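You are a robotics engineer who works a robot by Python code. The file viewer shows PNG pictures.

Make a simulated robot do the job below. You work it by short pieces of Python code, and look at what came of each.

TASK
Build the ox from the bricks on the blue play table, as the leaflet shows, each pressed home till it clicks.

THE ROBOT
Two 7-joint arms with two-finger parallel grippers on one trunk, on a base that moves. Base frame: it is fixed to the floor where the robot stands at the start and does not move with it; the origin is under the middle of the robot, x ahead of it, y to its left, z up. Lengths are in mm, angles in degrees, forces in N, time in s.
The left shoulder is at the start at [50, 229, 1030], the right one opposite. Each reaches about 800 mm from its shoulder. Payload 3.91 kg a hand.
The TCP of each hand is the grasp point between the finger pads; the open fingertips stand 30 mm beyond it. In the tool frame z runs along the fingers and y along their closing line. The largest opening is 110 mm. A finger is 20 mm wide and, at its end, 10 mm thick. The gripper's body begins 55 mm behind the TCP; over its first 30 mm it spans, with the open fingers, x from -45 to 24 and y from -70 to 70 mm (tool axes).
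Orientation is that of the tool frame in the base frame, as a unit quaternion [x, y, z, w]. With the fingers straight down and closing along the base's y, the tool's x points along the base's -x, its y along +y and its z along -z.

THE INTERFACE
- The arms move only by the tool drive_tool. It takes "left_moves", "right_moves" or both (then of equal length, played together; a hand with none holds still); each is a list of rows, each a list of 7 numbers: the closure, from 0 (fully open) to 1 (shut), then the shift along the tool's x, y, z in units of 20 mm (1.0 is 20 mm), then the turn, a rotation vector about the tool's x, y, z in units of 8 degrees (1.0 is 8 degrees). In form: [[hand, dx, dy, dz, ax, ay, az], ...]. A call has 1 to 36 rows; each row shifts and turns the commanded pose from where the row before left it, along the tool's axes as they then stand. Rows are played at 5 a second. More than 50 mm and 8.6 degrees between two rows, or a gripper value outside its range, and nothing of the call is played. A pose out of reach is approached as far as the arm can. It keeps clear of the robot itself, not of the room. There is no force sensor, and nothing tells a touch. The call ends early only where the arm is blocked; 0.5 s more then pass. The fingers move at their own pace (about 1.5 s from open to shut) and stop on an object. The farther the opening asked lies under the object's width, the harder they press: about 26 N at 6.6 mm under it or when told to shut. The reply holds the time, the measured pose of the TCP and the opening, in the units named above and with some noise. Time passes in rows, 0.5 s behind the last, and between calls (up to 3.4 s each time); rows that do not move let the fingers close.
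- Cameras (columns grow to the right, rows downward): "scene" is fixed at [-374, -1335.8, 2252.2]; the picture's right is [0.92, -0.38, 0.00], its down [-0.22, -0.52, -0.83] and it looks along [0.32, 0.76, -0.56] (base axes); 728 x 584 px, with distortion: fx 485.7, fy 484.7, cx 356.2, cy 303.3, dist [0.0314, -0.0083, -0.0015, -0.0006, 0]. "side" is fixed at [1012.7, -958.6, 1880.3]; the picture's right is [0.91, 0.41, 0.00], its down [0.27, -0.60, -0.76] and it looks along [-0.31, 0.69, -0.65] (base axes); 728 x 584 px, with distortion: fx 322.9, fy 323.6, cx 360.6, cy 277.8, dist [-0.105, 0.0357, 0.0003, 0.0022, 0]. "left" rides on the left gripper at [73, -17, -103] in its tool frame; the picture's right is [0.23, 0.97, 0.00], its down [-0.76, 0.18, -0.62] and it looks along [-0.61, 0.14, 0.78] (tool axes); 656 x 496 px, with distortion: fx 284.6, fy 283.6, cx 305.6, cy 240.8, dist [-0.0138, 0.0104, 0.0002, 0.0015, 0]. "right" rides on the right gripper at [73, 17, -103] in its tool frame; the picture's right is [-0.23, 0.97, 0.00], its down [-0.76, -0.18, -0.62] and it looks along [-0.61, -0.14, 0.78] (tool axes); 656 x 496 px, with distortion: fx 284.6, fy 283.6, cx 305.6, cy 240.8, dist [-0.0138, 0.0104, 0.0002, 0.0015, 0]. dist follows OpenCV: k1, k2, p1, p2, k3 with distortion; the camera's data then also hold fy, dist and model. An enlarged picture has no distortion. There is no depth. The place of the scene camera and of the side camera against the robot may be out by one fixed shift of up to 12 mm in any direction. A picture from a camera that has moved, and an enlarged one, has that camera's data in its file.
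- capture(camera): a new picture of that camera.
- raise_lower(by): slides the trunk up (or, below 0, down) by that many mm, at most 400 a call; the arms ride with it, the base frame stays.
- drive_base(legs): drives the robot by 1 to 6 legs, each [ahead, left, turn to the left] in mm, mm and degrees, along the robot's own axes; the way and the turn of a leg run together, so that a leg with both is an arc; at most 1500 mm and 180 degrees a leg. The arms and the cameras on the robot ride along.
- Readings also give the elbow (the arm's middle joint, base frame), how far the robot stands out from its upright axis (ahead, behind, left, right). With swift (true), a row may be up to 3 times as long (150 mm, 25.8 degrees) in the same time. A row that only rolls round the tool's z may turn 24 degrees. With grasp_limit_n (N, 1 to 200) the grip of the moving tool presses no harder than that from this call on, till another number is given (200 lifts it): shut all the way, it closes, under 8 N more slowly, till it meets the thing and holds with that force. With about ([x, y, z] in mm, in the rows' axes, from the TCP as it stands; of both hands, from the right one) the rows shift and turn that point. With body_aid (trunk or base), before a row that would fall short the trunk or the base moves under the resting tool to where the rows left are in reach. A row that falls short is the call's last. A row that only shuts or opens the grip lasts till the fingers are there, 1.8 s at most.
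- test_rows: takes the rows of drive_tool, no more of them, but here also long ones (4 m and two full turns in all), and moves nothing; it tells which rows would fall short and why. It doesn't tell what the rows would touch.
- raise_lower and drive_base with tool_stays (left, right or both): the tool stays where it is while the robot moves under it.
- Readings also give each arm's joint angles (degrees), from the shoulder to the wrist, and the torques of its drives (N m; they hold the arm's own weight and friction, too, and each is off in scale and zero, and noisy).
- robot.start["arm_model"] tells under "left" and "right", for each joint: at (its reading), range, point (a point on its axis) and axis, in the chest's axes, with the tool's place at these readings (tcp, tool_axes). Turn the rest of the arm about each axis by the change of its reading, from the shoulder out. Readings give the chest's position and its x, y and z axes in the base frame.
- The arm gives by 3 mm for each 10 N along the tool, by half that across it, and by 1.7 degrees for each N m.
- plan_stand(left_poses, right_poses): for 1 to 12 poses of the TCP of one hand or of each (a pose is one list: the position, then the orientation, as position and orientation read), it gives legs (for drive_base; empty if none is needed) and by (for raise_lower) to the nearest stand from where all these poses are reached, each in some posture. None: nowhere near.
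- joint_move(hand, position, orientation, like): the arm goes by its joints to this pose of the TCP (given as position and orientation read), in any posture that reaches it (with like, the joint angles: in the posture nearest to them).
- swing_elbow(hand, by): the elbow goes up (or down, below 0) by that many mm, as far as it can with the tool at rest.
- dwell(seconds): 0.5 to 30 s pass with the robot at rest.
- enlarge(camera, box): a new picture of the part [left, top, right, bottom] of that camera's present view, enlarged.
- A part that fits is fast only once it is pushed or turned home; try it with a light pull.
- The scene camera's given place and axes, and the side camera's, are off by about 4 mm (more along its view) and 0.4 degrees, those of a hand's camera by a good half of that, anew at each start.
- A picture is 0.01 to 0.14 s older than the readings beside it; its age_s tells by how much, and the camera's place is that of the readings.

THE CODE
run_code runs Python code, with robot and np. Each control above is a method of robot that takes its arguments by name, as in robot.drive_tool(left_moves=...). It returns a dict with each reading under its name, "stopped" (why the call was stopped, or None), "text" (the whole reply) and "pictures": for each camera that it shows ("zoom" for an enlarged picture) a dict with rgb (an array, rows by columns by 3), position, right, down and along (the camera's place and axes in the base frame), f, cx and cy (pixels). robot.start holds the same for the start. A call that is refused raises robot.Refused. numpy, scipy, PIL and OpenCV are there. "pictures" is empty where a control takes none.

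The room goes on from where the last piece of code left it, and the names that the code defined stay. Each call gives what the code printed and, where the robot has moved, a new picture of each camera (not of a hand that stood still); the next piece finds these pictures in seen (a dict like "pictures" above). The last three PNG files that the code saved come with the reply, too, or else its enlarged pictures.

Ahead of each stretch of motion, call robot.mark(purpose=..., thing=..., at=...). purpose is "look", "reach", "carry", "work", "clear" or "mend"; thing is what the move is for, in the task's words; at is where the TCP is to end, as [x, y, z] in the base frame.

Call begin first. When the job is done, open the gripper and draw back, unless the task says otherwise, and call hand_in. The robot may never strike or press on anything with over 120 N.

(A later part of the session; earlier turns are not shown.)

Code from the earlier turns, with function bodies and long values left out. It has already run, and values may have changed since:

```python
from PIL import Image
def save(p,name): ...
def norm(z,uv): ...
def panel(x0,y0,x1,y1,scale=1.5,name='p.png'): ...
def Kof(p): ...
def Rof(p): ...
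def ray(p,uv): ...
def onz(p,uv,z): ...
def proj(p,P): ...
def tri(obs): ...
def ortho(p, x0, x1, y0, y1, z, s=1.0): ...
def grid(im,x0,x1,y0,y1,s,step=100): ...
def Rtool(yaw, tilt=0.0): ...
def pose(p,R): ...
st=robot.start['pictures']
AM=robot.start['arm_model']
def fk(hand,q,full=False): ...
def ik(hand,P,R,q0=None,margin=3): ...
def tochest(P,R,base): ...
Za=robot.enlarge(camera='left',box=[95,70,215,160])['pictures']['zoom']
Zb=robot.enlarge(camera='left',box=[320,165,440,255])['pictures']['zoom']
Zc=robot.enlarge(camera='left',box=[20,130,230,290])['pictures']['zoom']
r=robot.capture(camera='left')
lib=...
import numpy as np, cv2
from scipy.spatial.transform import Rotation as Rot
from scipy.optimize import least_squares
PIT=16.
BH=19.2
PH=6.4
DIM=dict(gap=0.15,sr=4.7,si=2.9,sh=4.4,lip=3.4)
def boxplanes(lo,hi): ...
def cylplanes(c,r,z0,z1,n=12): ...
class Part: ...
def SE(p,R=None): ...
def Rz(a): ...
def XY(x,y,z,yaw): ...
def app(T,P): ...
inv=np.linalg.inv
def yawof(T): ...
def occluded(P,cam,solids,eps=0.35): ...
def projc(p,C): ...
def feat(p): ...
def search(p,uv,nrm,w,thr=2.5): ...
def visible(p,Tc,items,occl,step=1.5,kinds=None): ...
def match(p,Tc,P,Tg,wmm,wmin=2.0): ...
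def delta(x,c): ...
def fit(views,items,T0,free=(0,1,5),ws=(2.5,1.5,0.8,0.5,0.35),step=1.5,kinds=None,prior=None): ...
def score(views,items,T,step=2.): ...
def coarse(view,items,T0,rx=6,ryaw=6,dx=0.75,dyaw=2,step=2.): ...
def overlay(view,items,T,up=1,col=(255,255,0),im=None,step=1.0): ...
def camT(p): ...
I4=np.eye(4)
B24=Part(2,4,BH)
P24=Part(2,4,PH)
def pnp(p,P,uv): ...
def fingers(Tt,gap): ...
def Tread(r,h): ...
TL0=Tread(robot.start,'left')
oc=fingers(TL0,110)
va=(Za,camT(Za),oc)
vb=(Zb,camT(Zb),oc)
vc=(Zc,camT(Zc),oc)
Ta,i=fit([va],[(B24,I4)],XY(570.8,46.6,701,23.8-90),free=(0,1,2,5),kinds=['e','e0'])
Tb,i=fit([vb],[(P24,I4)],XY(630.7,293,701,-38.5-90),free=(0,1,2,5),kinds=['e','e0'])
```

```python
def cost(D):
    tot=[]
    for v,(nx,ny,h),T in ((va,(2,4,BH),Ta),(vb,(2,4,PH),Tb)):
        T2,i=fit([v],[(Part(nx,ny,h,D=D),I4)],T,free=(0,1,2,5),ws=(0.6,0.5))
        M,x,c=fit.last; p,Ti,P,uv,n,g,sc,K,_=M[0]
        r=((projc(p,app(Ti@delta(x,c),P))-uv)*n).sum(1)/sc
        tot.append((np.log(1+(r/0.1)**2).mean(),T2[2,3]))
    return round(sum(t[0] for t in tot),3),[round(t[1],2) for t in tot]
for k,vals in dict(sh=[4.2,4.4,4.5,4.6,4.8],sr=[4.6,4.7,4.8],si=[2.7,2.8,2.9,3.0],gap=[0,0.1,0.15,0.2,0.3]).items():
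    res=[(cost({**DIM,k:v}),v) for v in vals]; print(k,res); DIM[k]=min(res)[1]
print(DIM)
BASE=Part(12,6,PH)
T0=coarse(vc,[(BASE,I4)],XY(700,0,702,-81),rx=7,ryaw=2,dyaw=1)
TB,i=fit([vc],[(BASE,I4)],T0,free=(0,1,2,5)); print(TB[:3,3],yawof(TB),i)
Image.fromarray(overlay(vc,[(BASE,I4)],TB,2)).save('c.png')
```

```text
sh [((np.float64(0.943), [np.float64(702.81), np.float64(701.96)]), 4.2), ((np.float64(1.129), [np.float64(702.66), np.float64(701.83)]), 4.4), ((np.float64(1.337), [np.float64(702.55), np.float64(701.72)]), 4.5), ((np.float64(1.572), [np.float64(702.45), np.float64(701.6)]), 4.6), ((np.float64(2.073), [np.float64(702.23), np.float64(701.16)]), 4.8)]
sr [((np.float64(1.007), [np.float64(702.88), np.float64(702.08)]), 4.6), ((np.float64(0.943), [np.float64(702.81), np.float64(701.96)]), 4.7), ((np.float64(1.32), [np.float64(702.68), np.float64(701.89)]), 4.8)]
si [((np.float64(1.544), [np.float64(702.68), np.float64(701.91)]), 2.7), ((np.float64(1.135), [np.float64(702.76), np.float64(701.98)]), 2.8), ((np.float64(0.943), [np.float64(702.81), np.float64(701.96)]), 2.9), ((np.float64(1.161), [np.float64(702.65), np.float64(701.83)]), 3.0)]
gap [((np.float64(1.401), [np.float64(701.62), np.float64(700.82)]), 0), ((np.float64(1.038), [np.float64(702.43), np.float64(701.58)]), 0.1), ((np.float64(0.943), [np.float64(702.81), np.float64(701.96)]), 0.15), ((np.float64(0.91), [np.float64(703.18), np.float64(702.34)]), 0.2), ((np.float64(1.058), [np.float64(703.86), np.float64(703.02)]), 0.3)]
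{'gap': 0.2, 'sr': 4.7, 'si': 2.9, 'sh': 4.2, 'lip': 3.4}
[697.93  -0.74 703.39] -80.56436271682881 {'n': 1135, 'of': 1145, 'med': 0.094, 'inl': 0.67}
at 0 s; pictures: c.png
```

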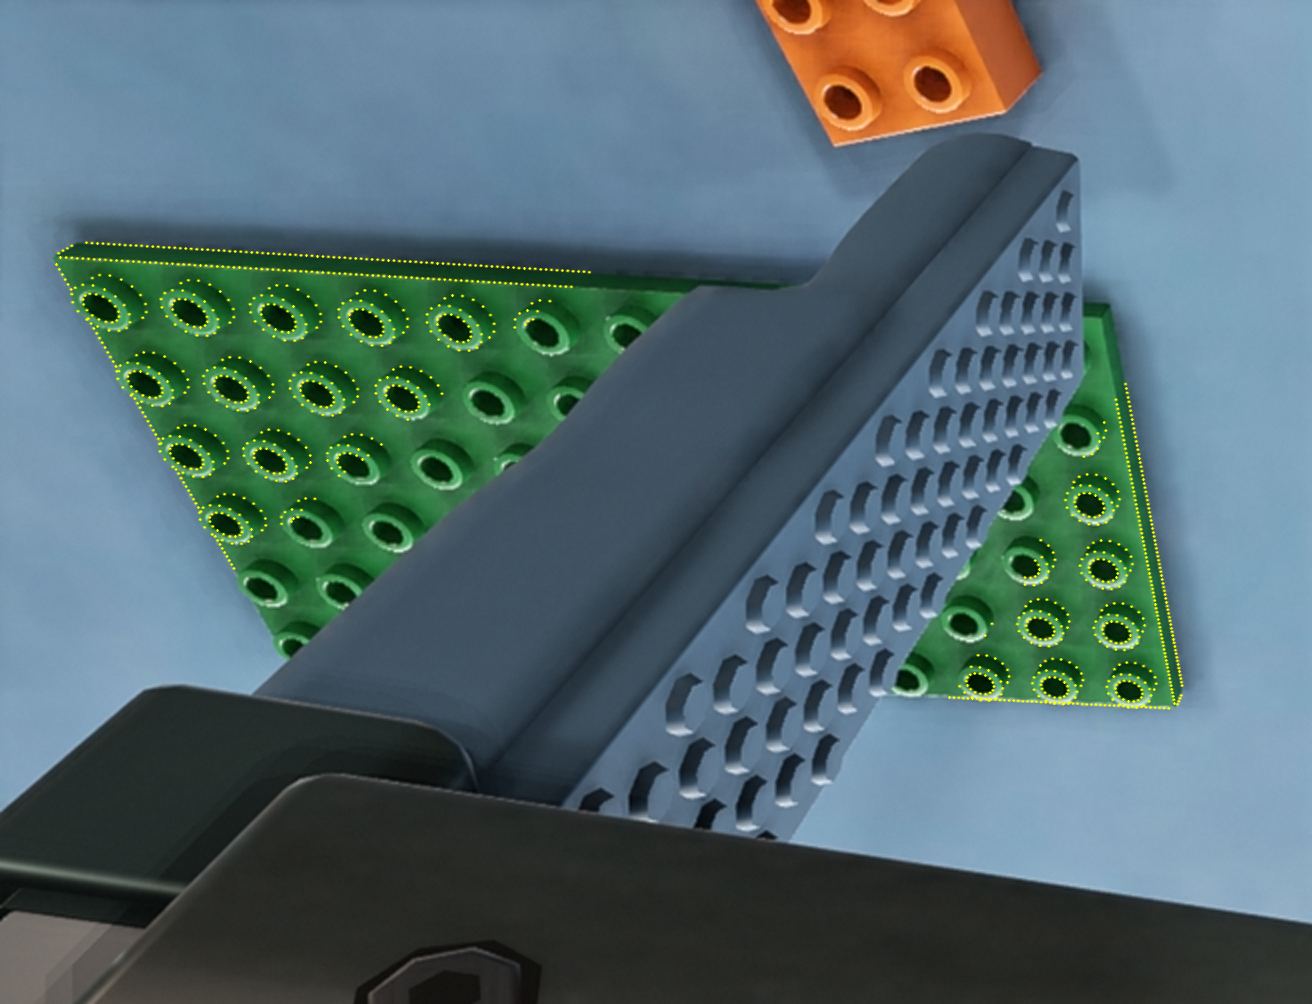

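```python
for k,vals in dict(sh=[3.6,3.8,4.0,4.1,4.2,4.3],gap=[0.1,0.15,0.2,0.25]).items():
    res=[(cost({**DIM,k:v}),v) for v in vals]; print(k,[(float(a[0]),b) for a,b in res]); DIM[k]=min(res)[1]
print(DIM)
def mk():
    global B24,P24,BASE,B12,P48,SL24,SL22,TILE,B22,RND,EYE
    B24=Part(2,4,BH);P24=Part(2,4,PH);BASE=Part(12,6,PH);B12=Part(2,1,BH);P48=Part(8,4,PH);SL24=Part(2,4,BH,'slope');SL22=Part(2,2,BH,'slope')
    TILE=Part(2,4,PH,'tile');B22=Part(2,2,BH);RND=Part(1,1,BH,'round');EYE=Part(1,1,PH,'round')
mk()
ZT=703.
# rough (side camera frame): x,y,yaw of local x axis
rough=dict(base=(BASE,705,5,-80.5),kA=(B12,792,325,-55),kB=(B12,614,-305,0),kC=(B12,816,-516,30),kD=(B12,762,-617,70),
 O1=(B24,576,55,-66),O2=(B24,714,-365,45),O3=(B24,665,-610,0),O4=(B24,970,-25,-65),O5=(B24,1104,-258,-45),
 p48=(P48,915,255,-82),slope=(SL24,892,86,183),blue=(B24,984,102,55),tile=(TILE,885,-148,-52),p24=(P24,637,303,-128.8),
 w1=(RND,580,-115,0),w2=(RND,680,-278,0),e1=(EYE,720,-438,0),e2=(EYE,668,-486,0),b22=(B22,1020,-116,15),wsl=(SL22,690,-183,115))
def zoomat(cam,P,rad,base=None):
    p=base or robot.capture(camera=cam)['pictures'][cam]
    uv=proj(p,P)[0]; d=np.dot(np.array(P)-p['position'],p['along']); r=max(rad*p['f']/d,50)
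    H,W=p['rgb'].shape[:2]
    return robot.enlarge(camera=cam,box=[int(max(0,uv[0]-r)),int(max(0,uv[1]-r*.8)),int(min(W,uv[0]+r)),int(min(H,uv[1]+r*.8))])['pictures']['zoom']
sideZ={};FS={};tiles=[]
for k,(q,x,y,ya) in rough.items():
    z=zoomat('side',(x,y,710),40,st['side']); sideZ[k]=z; v=(z,camT(z),[])
    T=coarse(v,[(q,I4)],XY(x,y,701,ya),rx=9,dx=1,ryaw=0 if q.kind=='round' else (2 if k=='base' else 24),dyaw=2 if k=='base' else 3)
    T,i=fit([v],[(q,I4)],T,free=(0,1) if q.kind=='round' else (0,1,5),ws=(2.5,1.5,1.2)); FS[k]=T
    print(k,T[:2,3],round(yawof(T),1),i)
    im=overlay(v,[(q,I4)],T,2,step=3); u=projc(z,app(inv(v[1]),T[:3,3][None]+[0,0,10]))[0]*2
    tiles.append(cv2.getRectSubPix(im,(220,220),tuple(map(float,u))))
while len(tiles)%6: tiles.append(tiles[0]*0)
Image.fromarray(np.vstack([np.hstack(tiles[i:i+6]) for i in range(0,len(tiles),6)])).save('a.png')
```

```text
sh [(1.754, 3.6), (1.336, 3.8), (1.011, 4.0), (0.914, 4.1), (0.91, 4.2), (0.981, 4.3)]
gap [(1.038, 0.1), (0.943, 0.15), (0.91, 0.2), (0.95, 0.25)]
{'gap': 0.2, 'sr': 4.7, 'si': 2.9, 'sh': 4.2, 'lip': 3.4}
base [704.87   8.13] -80.8 {'n': 3503, 'of': 3518, 'med': 0.347, 'inl': 0.24}
kA [799.08 322.91] -53.2 {'n': 206, 'of': 208, 'med': 0.248, 'inl': 0.39}
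kB [ 617.74 -307.35] 0.5 {'n': 204, 'of': 211, 'med': 0.175, 'inl': 0.41}
kC [ 817.34 -514.87] 34.9 {'n': 207, 'of': 212, 'med': 0.133, 'inl': 0.53}
kD [ 763.2 -618.5] 65.6 {'n': 209, 'of': 211, 'med': 0.132, 'inl': 0.52}
O1 [575.71  57.19] -66.4 {'n': 517, 'of': 524, 'med': 0.159, 'inl': 0.48}
O2 [ 716.91 -365.33] 45.5 {'n': 537, 'of': 547, 'med': 0.15, 'inl': 0.49}
O3 [ 666.68 -610.91] -0.5 {'n': 539, 'of': 545, 'med': 0.163, 'inl': 0.45}
O4 [972.14 -25.89] -59.9 {'n': 541, 'of': 553, 'med': 0.173, 'inl': 0.43}
O5 [1104.88 -258.94] -45.3 {'n': 546, 'of': 553, 'med': 0.169, 'inl': 0.42}
p48 [916.48 256.68] -81.9 {'n': 1690, 'of': 1692, 'med': 0.335, 'inl': 0.25}
slope [891.92  85.22] -176.9 {'n': 415, 'of': 427, 'med': 0.274, 'inl': 0.32}
blue [983.3  101.06] 58.1 {'n': 545, 'of': 553, 'med': 0.174, 'inl': 0.44}
tile [ 886.62 -148.46] -50.7 {'n': 184, 'of': 201, 'med': 0.173, 'inl': 0.41}
p24 [636.72 304.44] -129.1 {'n': 520, 'of': 523, 'med': 0.224, 'inl': 0.36}
w1 [ 586.8  -115.59] 0.0 {'n': 162, 'of': 164, 'med': 0.147, 'inl': 0.51}
w2 [ 684.12 -278.88] 0.0 {'n': 161, 'of': 164, 'med': 0.15, 'inl': 0.49}
e1 [ 720.49 -436.76] 0.0 {'n': 131, 'of': 131, 'med': 0.233, 'inl': 0.35}
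e2 [ 668.25 -485.73] 0.0 {'n': 129, 'of': 130, 'med': 0.239, 'inl': 0.3}
b22 [1019.97 -116.18] 18.1 {'n': 320, 'of': 324, 'med': 0.154, 'inl': 0.47}
wsl [ 690.73 -178.72] 119.2 {'n': 210, 'of': 261, 'med': 0.169, 'inl': 0.36}
at 0 s; pictures: a.png
```

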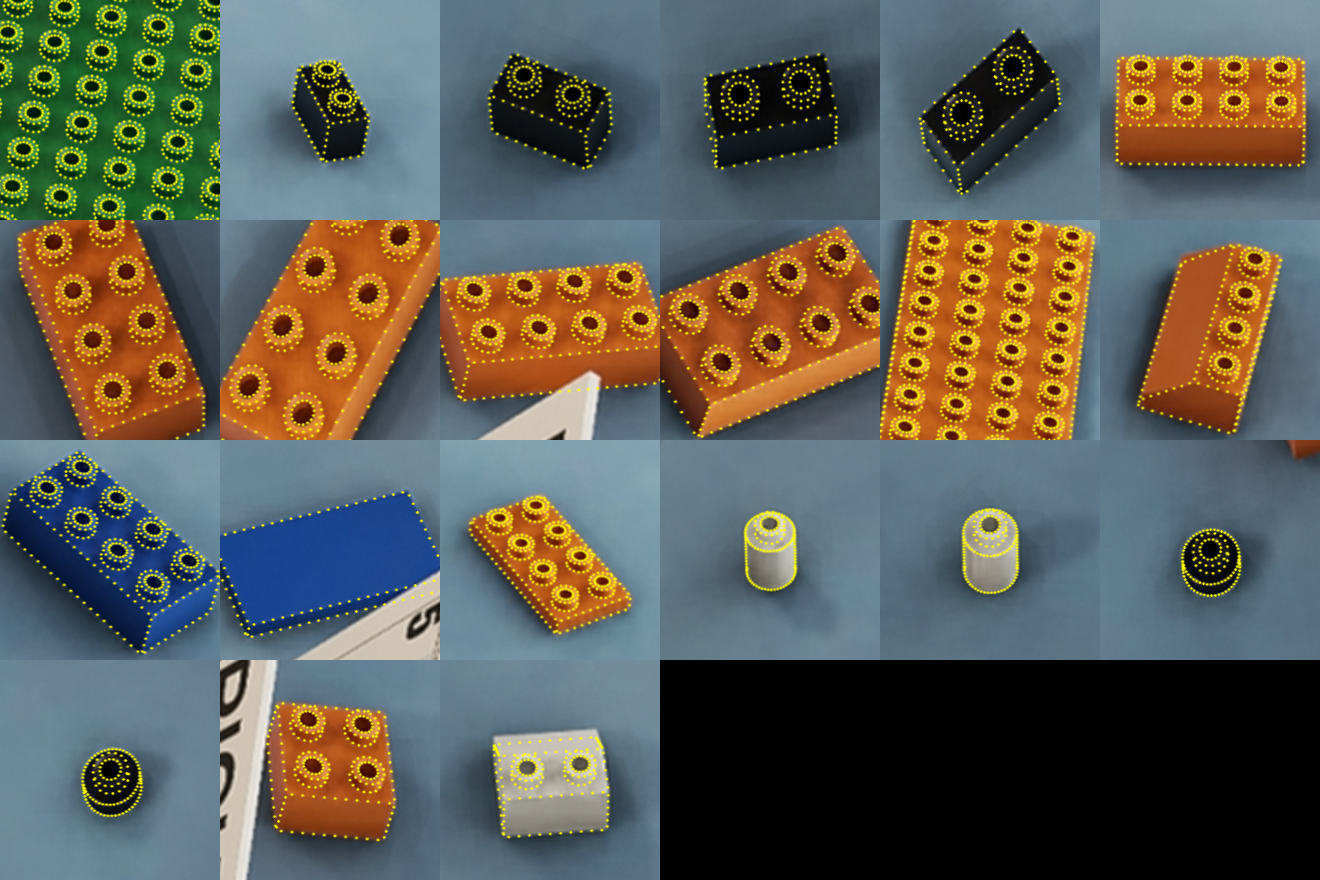

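```python
DIM['lip']=6.4; DIM['sh']=4.15; mk()
for k in ('slope','wsl'):
    q=SL24 if k=='slope' else SL22; z=sideZ[k]; T,i=fit([(z,camT(z),[])],[(q,I4)],FS[k],ws=(2.5,1.5,1.2)); FS[k]=T; print(k,T[:2,3],yawof(T),i)
KIND=dict(base='BASE',kA='B12',kB='B12',kC='B12',kD='B12',O1='B24',O2='B24',O3='B24',O4='B24',O5='B24',p48='P48',slope='SL24',blue='B24',tile='TILE',p24='P24',w1='RND',w2='RND',e1='EYE',e2='EYE',b22='B22',wsl='SL22')
LOOSE={k:SE((-6.3,-10,2))@T for k,T in FS.items()}
LOOSE['O1']=Ta;LOOSE['p24']=Tb;LOOSE['base']=TB
TR0=Tread(robot.start,'right')
# nominal camera-in-tool from start
for h,T in (('left',TL0),('right',TR0)):
    X=inv(T)@camT(st[h]); print(h);print(np.array2string(X,precision=4))
FZ={}
ims=[]
for h,T in (('left',TL0),('right',TR0)):
    row=[]
    for sg in (-1,1):
        z=zoomat(h,app(T,[[0,sg*57,12]])[0],34,st[h]); FZ[h,sg]=z
        im=np.asarray(z['rgb']).astype(np.uint8).copy()
        Pp=[(x,sg*55,30) for x in np.arange(-10,10.1,1)]+[(x,sg*55,zz) for x in(-10,10) for zz in np.arange(-20,30,1)]+[(10,sg*y,30) for y in range(55,66)]
        for u in projc(z,app(inv(camT(z))@T,Pp)): cv2.circle(im,(int(u[0]),int(u[1])),1,(255,255,0),-1)
        row.append(im)
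    ims.append(np.hstack(row))
Image.fromarray(np.vstack(ims)).save('a.png')
```

```text
slope [892.16  85.15] -176.40880014631958 {'n': 421, 'of': 427, 'med': 0.269, 'inl': 0.34}
wsl [ 690.67 -178.66] 119.31611541519977 {'n': 234, 'of': 261, 'med': 0.201, 'inl': 0.33}
left
[[   0.2273   -0.7606   -0.6082   73.0073]
 [   0.9738    0.1774    0.1421  -16.9   ]
 [  -0.0002   -0.6245    0.781  -103.5542]
 [   0.        0.        0.        1.    ]]
right
[[  -0.2252   -0.7638   -0.6048   73.8957]
 [   0.9743   -0.1741   -0.1429   16.4043]
 [   0.0039   -0.6215    0.7834 -102.2154]
 [   0.        0.        0.        1.    ]]
at 0 s; pictures: a.png
```

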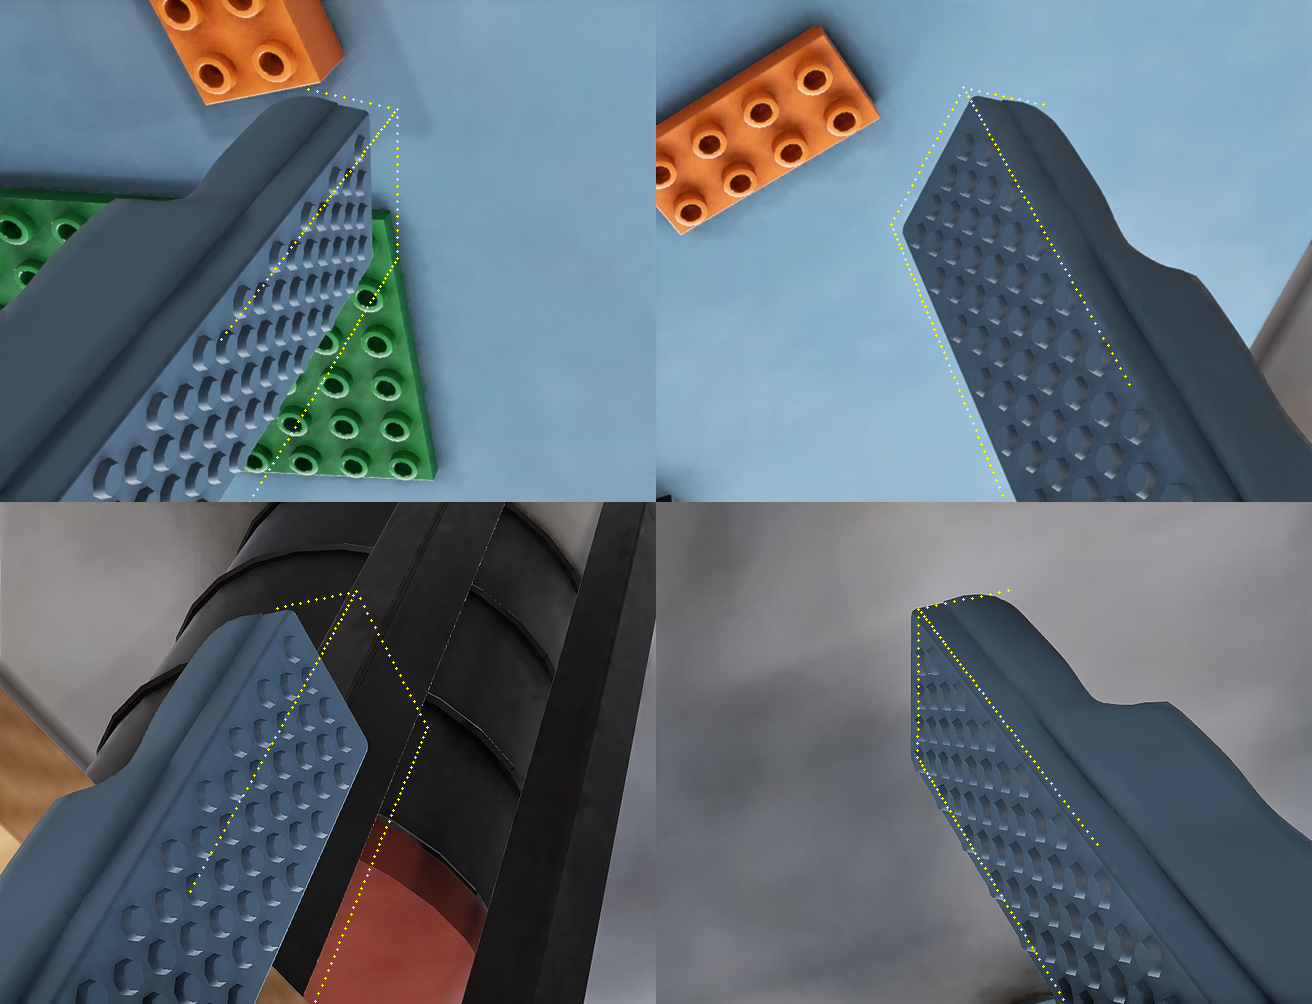

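```python
mot=r'''
def smooth(t): t=np.clip(t,0,1); return t*t*(3-2*t)
def densepath(pts,rad):
    pts=[np.array(p,float) for p in pts]; out=[pts[0]]
    def line(a,b):
        n=max(2,int(np.linalg.norm(b-a)*4)); return [a+(b-a)*t for t in np.linspace(0,1,n)[1:]]
    for i in range(1,len(pts)-1):
        a,b,c=pts[i-1],pts[i],pts[i+1]; r=rad[i-1] if hasattr(rad,'__len__') else (rad,rad)
        la=np.linalg.norm(b-out[-1]); lc=np.linalg.norm(c-b)
        r0=min(r[0],la); r1=min(r[1],lc*(0.5 if i<len(pts)-2 else 1))
        s=b+(a-b)/np.linalg.norm(a-b)*r0; e=b+(c-b)/lc*r1
        out+=line(out[-1],s)
        out+=[(1-t)**2*s+2*t*(1-t)*b+t*t*e for t in np.linspace(0,1,max(4,int((r0+r1)*4)))[1:]]
    out+=line(out[-1],pts[-1]); return np.array(out)
def plan(T0,pts,R1,g0,g1,rad=30,turn=(0,0),gspan=(0,0),vmax=220,acc=260,via=None):
    """poses through pts (after T0); turn/gspan: mm at the start and the end with no turning / finger motion"""
    P=densepath([T0[:3,3]]+list(pts),rad); s=np.r_[0,np.cumsum(np.linalg.norm(np.diff(P,axis=0),axis=1))]; L=s[-1]
    def ramp(t):
        t=np.clip(t,0,1); return 0.5*t+0.5*smooth(t)
    fr=ramp((s-turn[0])/max(L-turn[0]-turn[1],1e-3)); fg=np.clip((s-gspan[0])/max(L-gspan[0]-gspan[1],1e-3),0,1)
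    rv=Rot.from_matrix(R1@T0[:3,:3].T).as_rotvec(); ang=np.degrees(np.linalg.norm(rv))
    de=np.maximum(np.diff(s),np.diff(fr)*ang*vmax/41.)+1e-9; e=np.r_[0,np.cumsum(de)]
    em=(e[1:]+e[:-1])/2; v=np.minimum(vmax,np.sqrt(2*acc*np.minimum(em,e[-1]-em))+3); t=np.r_[0,np.cumsum(de/v)]
    N=max(1,int(np.ceil(t[-1]/0.2))); ts=np.linspace(0,t[-1],N+1)[1:]; out=[]
    for tt in ts:
        p=[np.interp(tt,t,P[:,k]) for k in range(3)]
        out.append((SE(p,Rot.from_rotvec(rv*np.interp(tt,t,fr)).as_matrix()@T0[:3,:3]),g0+(g1-g0)*np.interp(tt,t,fg)))
    return out
def torows(T0,seq):
    rows=[];T=T0
    for T1,g in seq:
        D=inv(T)@T1; rows.append([float(np.clip(1-g/110.,0,1))]+[float(x) for x in D[:3,3]/20]+[float(x) for x in np.degrees(Rot.from_matrix(D[:3,:3]).as_rotvec())/8]); T=T1
    return rows
def brief(r,h):
    T=Tread(r,h); D=inv(CMD[h])@T
    print(h,'t',r['time'],'pos',T[:3,3],'meas-cmd',T[:3,3]-CMD[h][:3,3],'rot',np.degrees(Rot.from_matrix(D[:3,:3]).as_rotvec()),'gap',r[h+'_finger_gap'],'stopped',r['stopped'],'\n   q',r[h+'_joint angles'],'elbow',r[h+'_elbow'],'chest',r['chest position'])
def go(h,seq,test=True,**kw):
    global LAST
    assert len(seq)<=36,len(seq)
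    rows=torows(CMD[h],seq)
    if test:
        t=robot.test_rows(**{h+'_moves':rows})
        if 'short' in t['text'] and 'none' not in t['text'].lower() and 'no row' not in t['text'].lower(): print('TEST:',t['text']); raise RuntimeError('not played')
    r=robot.drive_tool(**{h+'_moves':rows},**kw); CMD[h]=seq[-1][0].copy(); GAP[h]=seq[-1][1]; LAST=r; LOG.append((h,CMD[h].copy(),r)); brief(r,h)
    if r['stopped']: print(r['text'])
    return r
'''
open('mot.py','w').write(mot); exec(mot)
LOG=[]
A=(290,-150,9,0)
chk=[('right','kD',65.6,LOOSE['kD'][:3,3]),('right','kC',35,LOOSE['kC'][:3,3]),('right','kB',0.5,LOOSE['kB'][:3,3]),('right','O3',89.5,LOOSE['O3'][:3,3]),
     ('right','tailnear',99.4,app(TB,[[-64,-24,6]])[0]),('right','head',9.4,app(TB,[[32,0,26]])[0]),('left','kA',-53,LOOSE['kA'][:3,3]),('left','O1',-66,LOOSE['O1'][:3,3]),('left','tailfar',-80.6,app(TB,[[-64,24,6]])[0])]
for h,n,ya,p in chk:
    q,e=ik(h,*tochest(p+[0,0,37],Rtool(ya),A)); print(h,n,q,round(e,2))
robot.mark(purpose='reach',thing='bricks on the blue play table',at=[674,-569,898])
r=robot.drive_base(legs=[[277,-172,9]]); print(r['text']); LAST=r
```

```text
right kD [ 38.54  82.97 -50.88  86.26  85.18 -77.59 -54.83] 0.0
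right kC [ 48.31  66.59 -52.08  85.92  74.79 -87.64 -11.66] 0.0
right kB [ 42.16  60.45 -62.21 136.87  63.92 -95.21  78.05] 0.01
right O3 [ 35.34 102.37 -63.45 107.31  92.06 -60.95 -73.42] 0.0
right tailnear [ 69.39 -12.1  -82.93  69.66  67.11 -93.27 -10.56] 0.0
right head [  65.48    3.78  -73.67   85.44   63.92 -101.31   75.07] 0.0
left kA [ 66.03  42.85 -63.57  59.57  70.28 -89.23 -49.19] 0.0
left O1 [ 51.18  46.14 -71.19 131.48  63.39 -98.94   3.77] 0.0
left tailfar [ 63.23  36.63 -72.34 101.11  69.32 -94.83 -29.33] 0.0
time: 2.3
left_position: [782.5, 127.1, 912.1]
left_orientation: [-0.08, 0.997, 0.0, 0.0]
left_finger_gap: 110.0
left_joint angles: [77.3, 30.2, -55.7, 81.5, 73.5, -115.2, 44.2]
left_joint torques: [11.45, -0.03, 4.39, 1.6, 0.04, 0.07, 0.02]
left_elbow: [545.0, 267.1, 980.5]
right_position: [672.6, -566.1, 898.8]
right_orientation: [-0.079, 0.997, -0.001, 0.0]
right_finger_gap: 109.9
right_joint angles: [45.9, 103.1, -41.7, 114.2, 100.3, -90.8, 15.1]
right_joint torques: [5.02, 9.21, 5.32, -0.59, -0.07, 0.01, 0.08]
right_elbow: [392.0, -668.6, 1083.6]
trunk travel left (down, up): [-250.0, 253.0]
robot x, y, heading: [286.7, -154.7, 9.4]
stands out: [580.0, 295.0, 445.0, 594.0]
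chest position: [287.4, -148.2, 1030.4]
chest axes: [[0.9874, 0.158, 0.0002], [-0.158, 0.9874, -0.0002], [-0.0002, 0.0001, 1.0]]
at 2 s; pictures: scene, right, left, side
```

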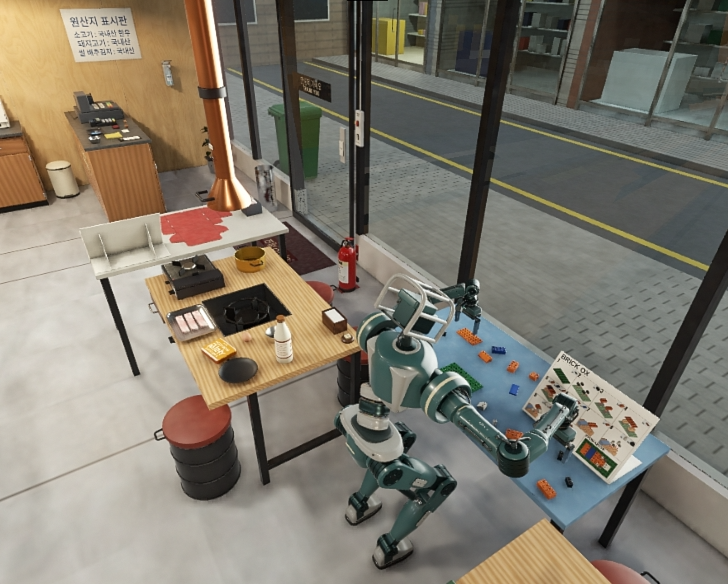

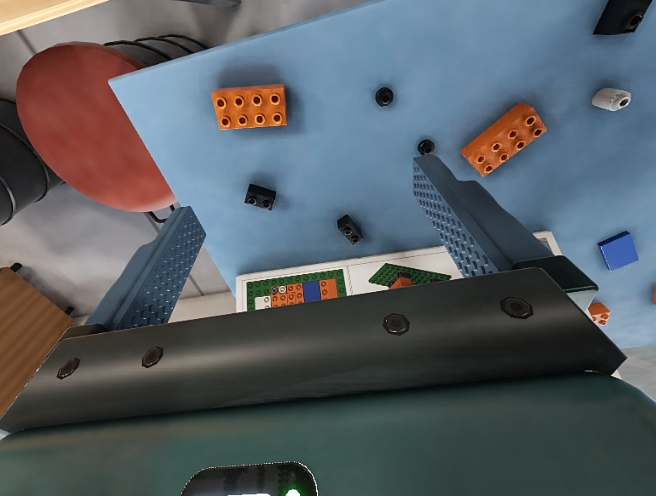

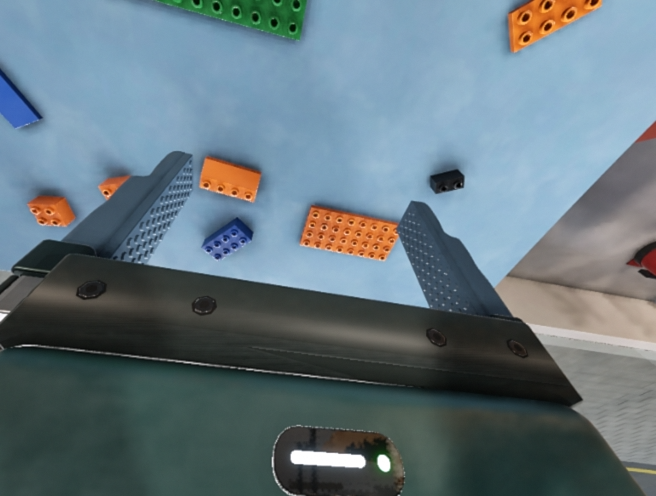

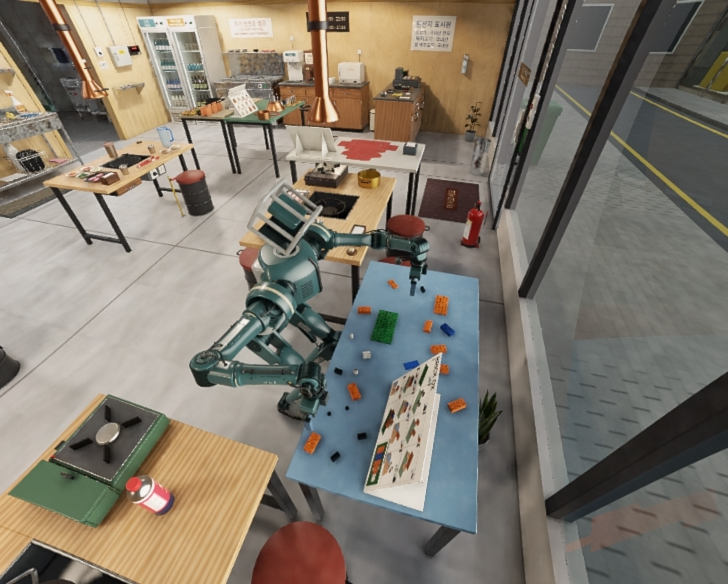

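```python
def PT(k): return globals()[KIND[k]]
print(LAST['pictures'].keys())
OBS=[]
def seeloose(h,k,Tt,gap,base,free=(0,1,2,5),rx=7,store=True):
    q=PT(k);T0=LOOSE[k]
    rad=max(q.nx,q.ny)*8*1.25+14
    z=zoomat(h,T0[:3,3]+[0,0,q.h/2],rad,base); v=(z,camT(z),fingers(Tt,gap))
    rnd=q.kind=='round'
    T=coarse(v,[(q,I4)],T0,rx=rx,dx=1,ryaw=0 if rnd else 2,dyaw=2)
    T,i=fit([v],[(q,I4)],T,free=(0,1) if rnd else (0,1,5),ws=(1.5,1.0))
    T,i=fit([v],[(q,I4)],T,free=[f for f in free if not(rnd and f==5)],ws=(1.0,0.6,0.5,0.4))
    print(h,k,T[:3,3],round(yawof(T),2),'d',T[:3,3]-T0[:3,3],i)
    return T,v
V1={}
for h,ks in (('left',['p48','slope','blue','kA','b22']),('right',['O3','O2','kD','kC','e2','w2','tile'])):
    b=robot.capture(camera=h)['pictures'][h]; print(np.array2string(inv(Tread(LAST,h))@camT(b),precision=4))
    for k in ks: V1[k]=seeloose(h,k,Tread(LAST,h),110,b)
```

```text
dict_keys([])
[[   0.2257   -0.7621   -0.6069   74.6421]
 [   0.9742    0.1766    0.1406  -15.5975]
 [   0.       -0.623     0.7823 -104.    ]
 [   0.        0.        0.        1.    ]]
left p48 [907.07 245.89 702.42] -81.61 d [-3.11 -0.79 -0.58] {'n': 1598, 'of': 1604, 'med': 0.054, 'inl': 0.87}
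left slope [883.23  75.85 703.06] -176.01 d [-2.63  0.7   0.06] {'n': 416, 'of': 418, 'med': 0.052, 'inl': 0.78}
left blue [973.74  91.98 702.86] 58.3 d [-3.26  0.92 -0.14] {'n': 518, 'of': 522, 'med': 0.068, 'inl': 0.82}
left kA [791.36 312.8  699.13] -51.82 d [-1.42 -0.11 -3.87] {'n': 207, 'of': 211, 'med': 0.061, 'inl': 0.83}
left b22 [1011.28 -123.93  703.22] 18.14 d [-2.39  2.24  0.22] {'n': 271, 'of': 272, 'med': 0.063, 'inl': 0.84}
[[  -0.2261   -0.7627   -0.606    74.0742]
 [   0.9741   -0.1782   -0.1392   15.456 ]
 [  -0.0018   -0.6218    0.7832 -101.6193]
 [   0.        0.        0.        1.    ]]
right O3 [ 659.68 -617.48  705.47] -0.3 d [-0.7   3.43  2.47] {'n': 548, 'of': 548, 'med': 0.047, 'inl': 0.93}
right O2 [ 709.44 -373.51  704.47] 45.57 d [-1.17  1.83  1.47] {'n': 479, 'of': 483, 'med': 0.058, 'inl': 0.93}
right kD [ 756.83 -625.71  703.05] 65.89 d [-0.07  2.79  0.05] {'n': 192, 'of': 193, 'med': 0.059, 'inl': 0.9}
right kC [ 811.44 -521.73  702.27] 34.96 d [ 0.4   3.14 -0.73] {'n': 206, 'of': 210, 'med': 0.079, 'inl': 0.73}
right e2 [ 661.89 -492.68  702.25] 0.0 d [-0.07  3.05 -0.75] {'n': 128, 'of': 129, 'med': 0.067, 'inl': 0.79}
right w2 [ 677.05 -288.28  704.29] 0.0 d [-0.77  0.6   1.29] {'n': 154, 'of': 157, 'med': 0.052, 'inl': 0.75}
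numpy/_core/fromnumeric.py:3860: RuntimeWarning: Mean of empty slice.
  return _methods._mean(a, axis=axis, dtype=dtype,
numpy/_core/_methods.py:144: RuntimeWarning: invalid value encountered in scalar divide
  ret = ret.dtype.type(ret / rcount)
Traceback (most recent call last):
  File "code19", line 18, in <module>
    for k in ks: V1[k]=seeloose(h,k,Tread(LAST,h),110,b)
                       ~~~~~~~~^^^^^^^^^^^^^^^^^^^^^^^^^
  File "code19", line 10, in seeloose
    T=coarse(v,[(q,I4)],T0,rx=rx,dx=1,ryaw=0 if rnd else 2,dyaw=2)
cv2.error: OpenCV(4.12.0) /io/opencv/modules/imgproc/src/imgwarp.cpp:1703: error: (-215:Assertion failed) !_map1.empty() in function 'remap'
at 2 s; pictures: 087_zoom.png, 088_zoom.png, 089_zoom.png
```

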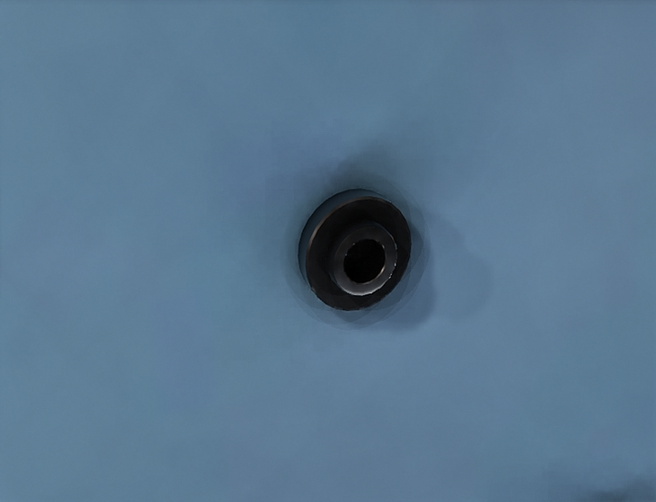

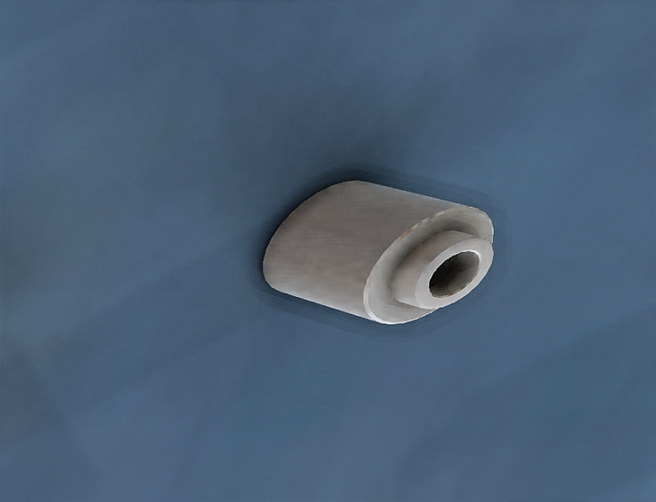

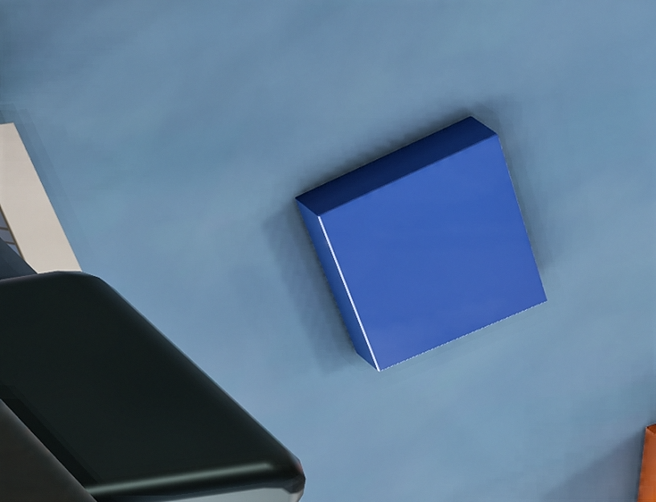

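```python
cl=robot.capture(camera='left')['pictures']['left']; cr=robot.capture(camera='right')['pictures']['right']
np.set_printoptions(precision=4)
print(inv(camT(st['left']))@camT(st['right'])); print(inv(camT(cl))@camT(cr))
for h,c in (('left',cl),('right',cr)):
    Tm=SE(np.array(AM[h]['tcp'])+[0,0,1030],np.array(AM[h]['tool_axes']).T)
    print(h); print(inv(Tm)@camT(st[h])); print(c['position'],c['right'],c['down'],c['along'])
np.set_printoptions(precision=2)
```

```text
[[   0.8976   -0.3437   -0.276  -568.5309]
 [   0.3435    0.9378   -0.0506 -287.5722]
 [   0.2762   -0.0494    0.9598 -209.9404]
 [   0.        0.        0.        1.    ]]
[[   0.897    -0.346    -0.275  -569.6982]
 [   0.3456    0.937    -0.0514 -288.4423]
 [   0.2754   -0.049     0.9601 -209.6006]
 [   0.        0.        0.        1.    ]]
left
[[   0.2271   -0.7618   -0.6067   74.0136]
 [   0.9739    0.1773    0.142   -16.1852]
 [  -0.0006   -0.6231    0.7821 -103.3926]
 [   0.        0.        0.        1.    ]]
[ 711.3   99.8 1016.1] [-0.3782  0.9257 -0.    ] [0.7242 0.2959 0.623 ] [ 0.5767  0.2355 -0.7822]
right
[[  -0.2253   -0.7626   -0.6064   73.3983]
 [   0.9743   -0.1755   -0.1412   17.2869]
 [   0.0013   -0.6226    0.7825 -102.2035]
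 [   0.        0.        0.        1.    ]]
[ 597.  -562.3 1000.4] [ 0.0699  0.9975 -0.0002] [ 0.7811 -0.0546  0.622 ] [ 0.6205 -0.0436 -0.783 ]
at 2 s; pictures: none, as the robot has not moved
```

```python
for k,(T,v) in V1.items(): 
    d=v[1][:3,3]-T[:3,3]; T=T.copy(); T[:3,3]+=d*(703.3-T[2,3])/d[2]; LOOSE[k]=T
CMD=dict(left=SE((781.8,127.3,912.4),Rtool(9.09)),right=SE((672.4,-567.0,898.4),Rtool(9.09))); GAP=dict(left=110.,right=110.)
def orth(R): u,s,vt=np.linalg.svd(R); return u@vt
X0=dict(left=SE((73.6,-16.8,-103),orth(np.array([[0.226,0.9741,0],[-0.7622,0.177,-0.6226],[-0.6065,0.1408,0.7826]]).T)),
        right=SE((73.6,16.8,-103),orth(np.array([[-0.226,0.9741,0],[-0.7622,-0.177,-0.6226],[-0.6065,-0.1408,0.7826]]).T)))
X={k:v.copy() for k,v in X0.items()}
h='right'; p=LOOSE['kD'][:3,3]; tgt=np.array([p[0],p[1],780.])
seq=plan(CMD[h],[tgt+[0,0,45],tgt],Rtool(65.9),110,38,rad=60,turn=(0,10),gspan=(0,20))
rows=torows(CMD[h],seq); print(len(rows)); print(np.array(rows))
print(robot.test_rows(right_moves=rows))
```

```text
11
[[ 0.03 -0.19 -0.18  0.19  0.    0.   -0.17]
 [ 0.09 -0.36 -0.36  0.36  0.    0.   -0.42]
 [ 0.16 -0.41 -0.47  0.45  0.    0.   -0.66]
 [ 0.24 -0.42 -0.58  0.51  0.    0.   -0.9 ]
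 [ 0.32 -0.35 -0.64  0.53  0.    0.   -1.01]
 [ 0.4  -0.24 -0.63  0.56  0.    0.   -1.01]
 [ 0.48 -0.14 -0.61  0.67  0.    0.   -1.01]
 [ 0.57 -0.04 -0.51  0.77  0.    0.   -0.9 ]
 [ 0.64  0.01 -0.32  0.78  0.    0.   -0.66]
 [ 0.65  0.02 -0.14  0.75  0.    0.   -0.35]
 [ 0.65  0.   -0.02  0.36  0.    0.   -0.  ]]
{'stopped': None, 'text': 'every row is in reach', 'every row is in reach': '', 'pictures': {}}
at 2 s; pictures: scene, side
```

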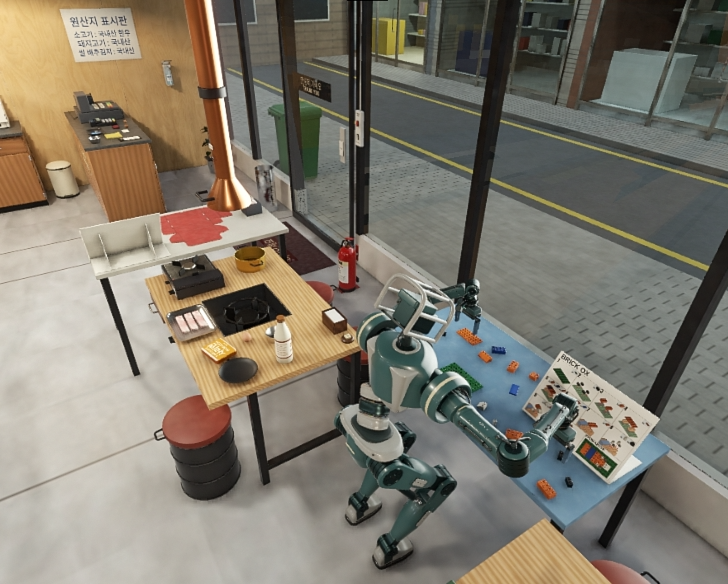

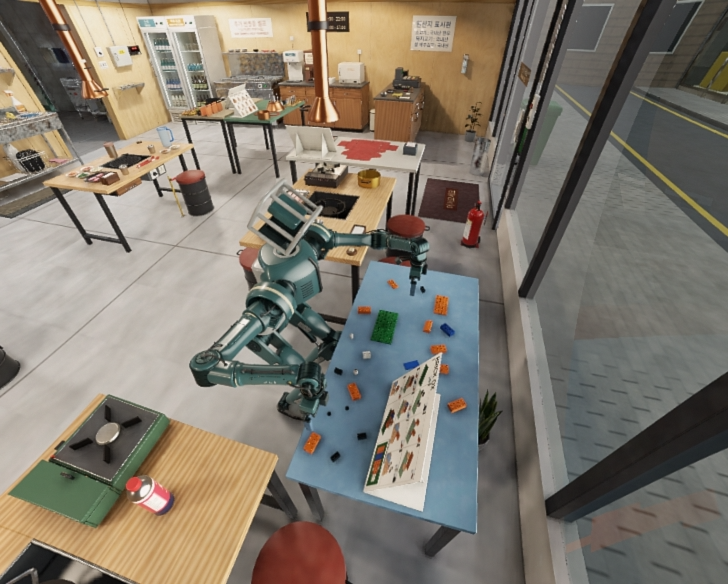

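```python
mot=mot.replace("if 'short' in t['text'] and 'none' not in t['text'].lower() and 'no row' not in t['text'].lower():","if not t['text'].startswith('every row is in reach'):"); exec(mot); open('mot.py','w').write(mot)
robot.mark(purpose='reach',thing='black 1x2 brick',at=[float(v) for v in tgt])
r=go(h,seq)
def zoomc(h,Ptool,rad):
    """enlarge about a point given in the tool frame"""
    p=dict(st[h]); C=app(inv(X[h]),np.array(Ptool,float)[None]); uv=projc(p,C)[0]; r=max(rad*p['f']/C[0,2],54)
    l=int(np.clip(uv[0]-r,0,656-2*r)); t=int(np.clip(uv[1]-r*.756,0,496-1.512*r))
    return robot.enlarge(camera=h,box=[max(l,0),max(t,0),min(656,int(l+2*r)),min(496,int(t+1.512*r))])['pictures']['zoom']
F2={sg:zoomc(h,[0,sg*20,12],30) for sg in (-1,1)}
zk=zoomc(h,app(inv(CMD[h]),[p+[0,0,10]])[0],30)
Image.fromarray(np.hstack([F2[-1]['rgb'],F2[1]['rgb']]).astype(np.uint8)).save('a.png')
```

```text
right t 5.1 pos [ 757.1 -625.7  779.4] meas-cmd [ 0.41 -0.05 -0.6 ] rot [ 0.03  0.16 -0.11] gap 38.0 stopped None 
   q [38.6, 84.3, -44.9, 87.9, 85.7, -83.8, -54.9] elbow [459.3, -662.4, 1003.4] chest [286.7, -147.4, 1028.8]
at 5 s; pictures: scene, right, side, a.png
```

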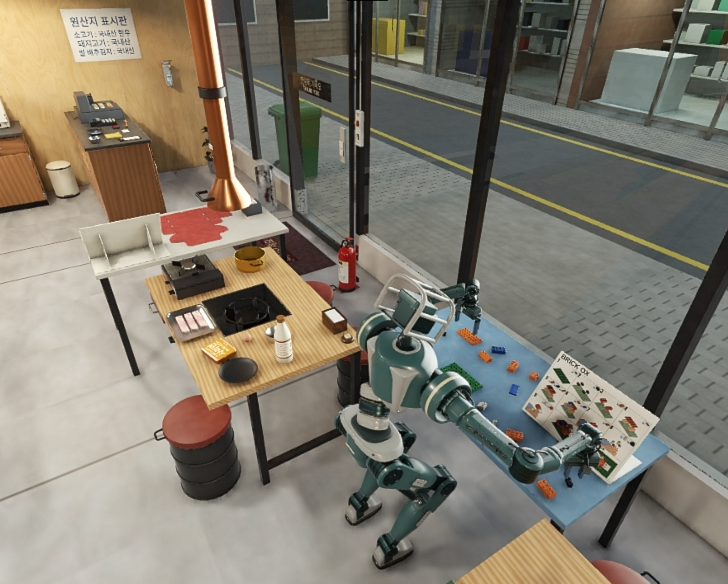

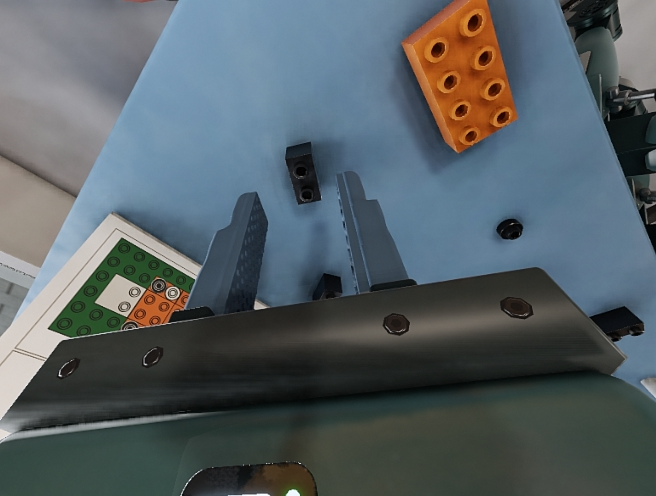

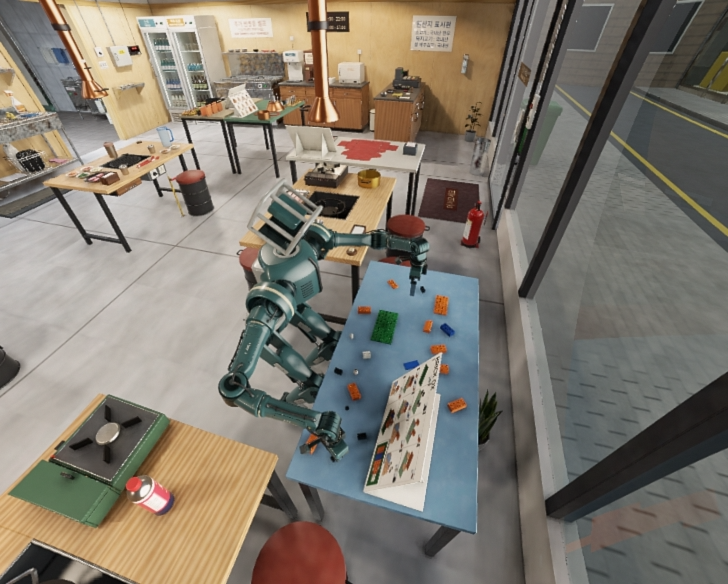

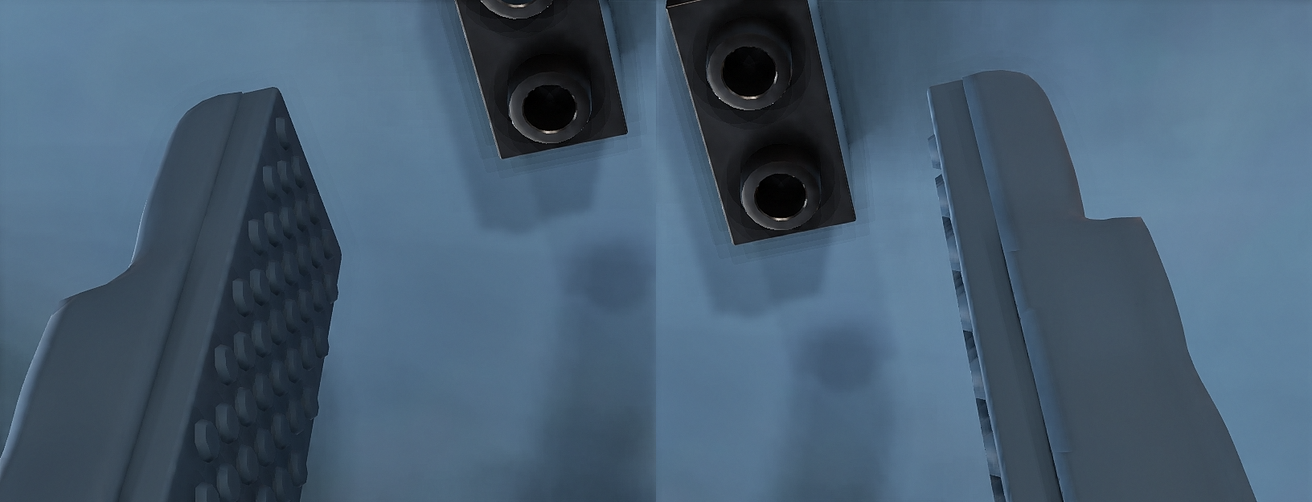

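```python
fc={'right':[(FZ['right',-1],110,-1,1,(292,107)),(FZ['right',-1],110,-1,-1,(369,244)),(FZ['right',1],110,1,1,(255,108)),(FZ['right',1],110,1,-1,(255,255)),
    (F2[-1],38,-1,1,(277,86)),(F2[-1],38,-1,-1,(342,254)),(F2[1],38,1,1,(271,86))],
    'left':[(FZ['left',-1],110,-1,1,(369,110)),(FZ['left',-1],110,-1,-1,(372,258)),(FZ['left',1],110,1,1,(973-656,95)),(FZ['left',1],110,1,-1,(902-656,232))]}
def Xof(h,x): return SE(X0[h][:3,3]+x[:3],Rot.from_rotvec(np.radians(x[3:6])).as_matrix()@X0[h][:3,:3])
def fres(h,Xh,e,w):
    return np.concatenate([(projc(z,app(inv(Xh),[[sx*w,sg*(g/2+e),30]]))[0]-uv)/(z['f']/150) for z,g,sg,sx,uv in fc[h]])
def f(x): return np.r_[fres('right',Xof('right',x[:6]),x[12],x[13])/0.1,fres('left',Xof('left',x[6:12]),x[12],x[13])/0.1,x[3:6]/0.2,x[9:12]/0.2]
s=least_squares(f,np.r_[np.zeros(12),0.8,10]); print(s.x,s.fun)
print(np.sqrt(np.diag(inv(s.jac.T@s.jac))))
Xr=Xof('right',s.x[:6]); Xl=Xof('left',s.x[6:12])
# bricks as seen now and before, with nominal and with the fitted mount
zO3=zoomc(h,app(inv(CMD[h]),[LOOSE['O3'][:3,3]+[0,0,10]])[0],48); ze2=zoomc(h,app(inv(CMD[h]),[LOOSE['e2'][:3,3]])[0],25)
Tprev=SE((672.4,-567.0,898.4),Rtool(9.09))
for nm,Xh in (('nom',X0[h]),('fit',Xr)):
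    for k,z in (('kD',zk),('O3',zO3),('e2',ze2)):
        out=[]
        for zz,Tt in ((z,CMD[h]),(V1[k][1][0],Tprev)):
            v=(zz,Tt@Xh,[]); T=coarse(v,[(PT(k),I4)],LOOSE[k],rx=7,ryaw=0,dx=0.7)
            T,i=fit([v],[(PT(k),I4)],T,free=(0,1,2,5) if k!='e2' else (0,1,2),ws=(1.2,0.8,0.5,0.4,0.3)); out+=[T[:3,3],round(yawof(T),2),i['inl']]
        print(nm,k,*out)
```

```text
[-2.75  2.16  7.15 -0.28 -0.01  0.12 -2.25  1.59  2.74  0.08  0.06  0.05  0.84  9.66] [ 0.19  0.55  0.11 -1.17  0.13 -1.78  0.    1.71  0.18  0.28 -0.51 -0.29 -0.13  0.7   0.23 -0.21 -0.33  0.33  0.42  0.89 -0.38 -1.08 -1.39 -0.05
  0.61  0.38  0.28  0.24]
[0.44 0.37 0.36 0.12 0.19 0.07 0.45 0.55 0.35 0.17 0.19 0.1  0.09 0.04]
nom kD [ 759.57 -623.74  705.93] 65.81 0.83 [ 757.11 -625.31  704.22] 65.89 0.89
nom O3 [ 663.47 -616.46  706.42] -0.42 0.85 [ 660.01 -617.16  706.48] -0.26 0.93
nom e2 [ 664.19 -487.96  702.7 ] 0.0 0.71 [ 662.06 -492.43  703.61] 0.0 0.82
fit kD [ 758.21 -620.04  698.55] 65.64 0.91 [ 759.17 -621.73  696.72] 65.58 0.89
fit O3 [ 662.04 -612.62  699.61] -0.55 0.83 [ 662.1  -613.38  699.  ] -0.43 0.95
fit e2 [ 663.   -484.06  696.14] 0.0 0.74 [ 664.43 -488.57  696.67] 0.0 0.82
at 5 s; pictures: 100_zoom.png, 101_zoom.png
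```

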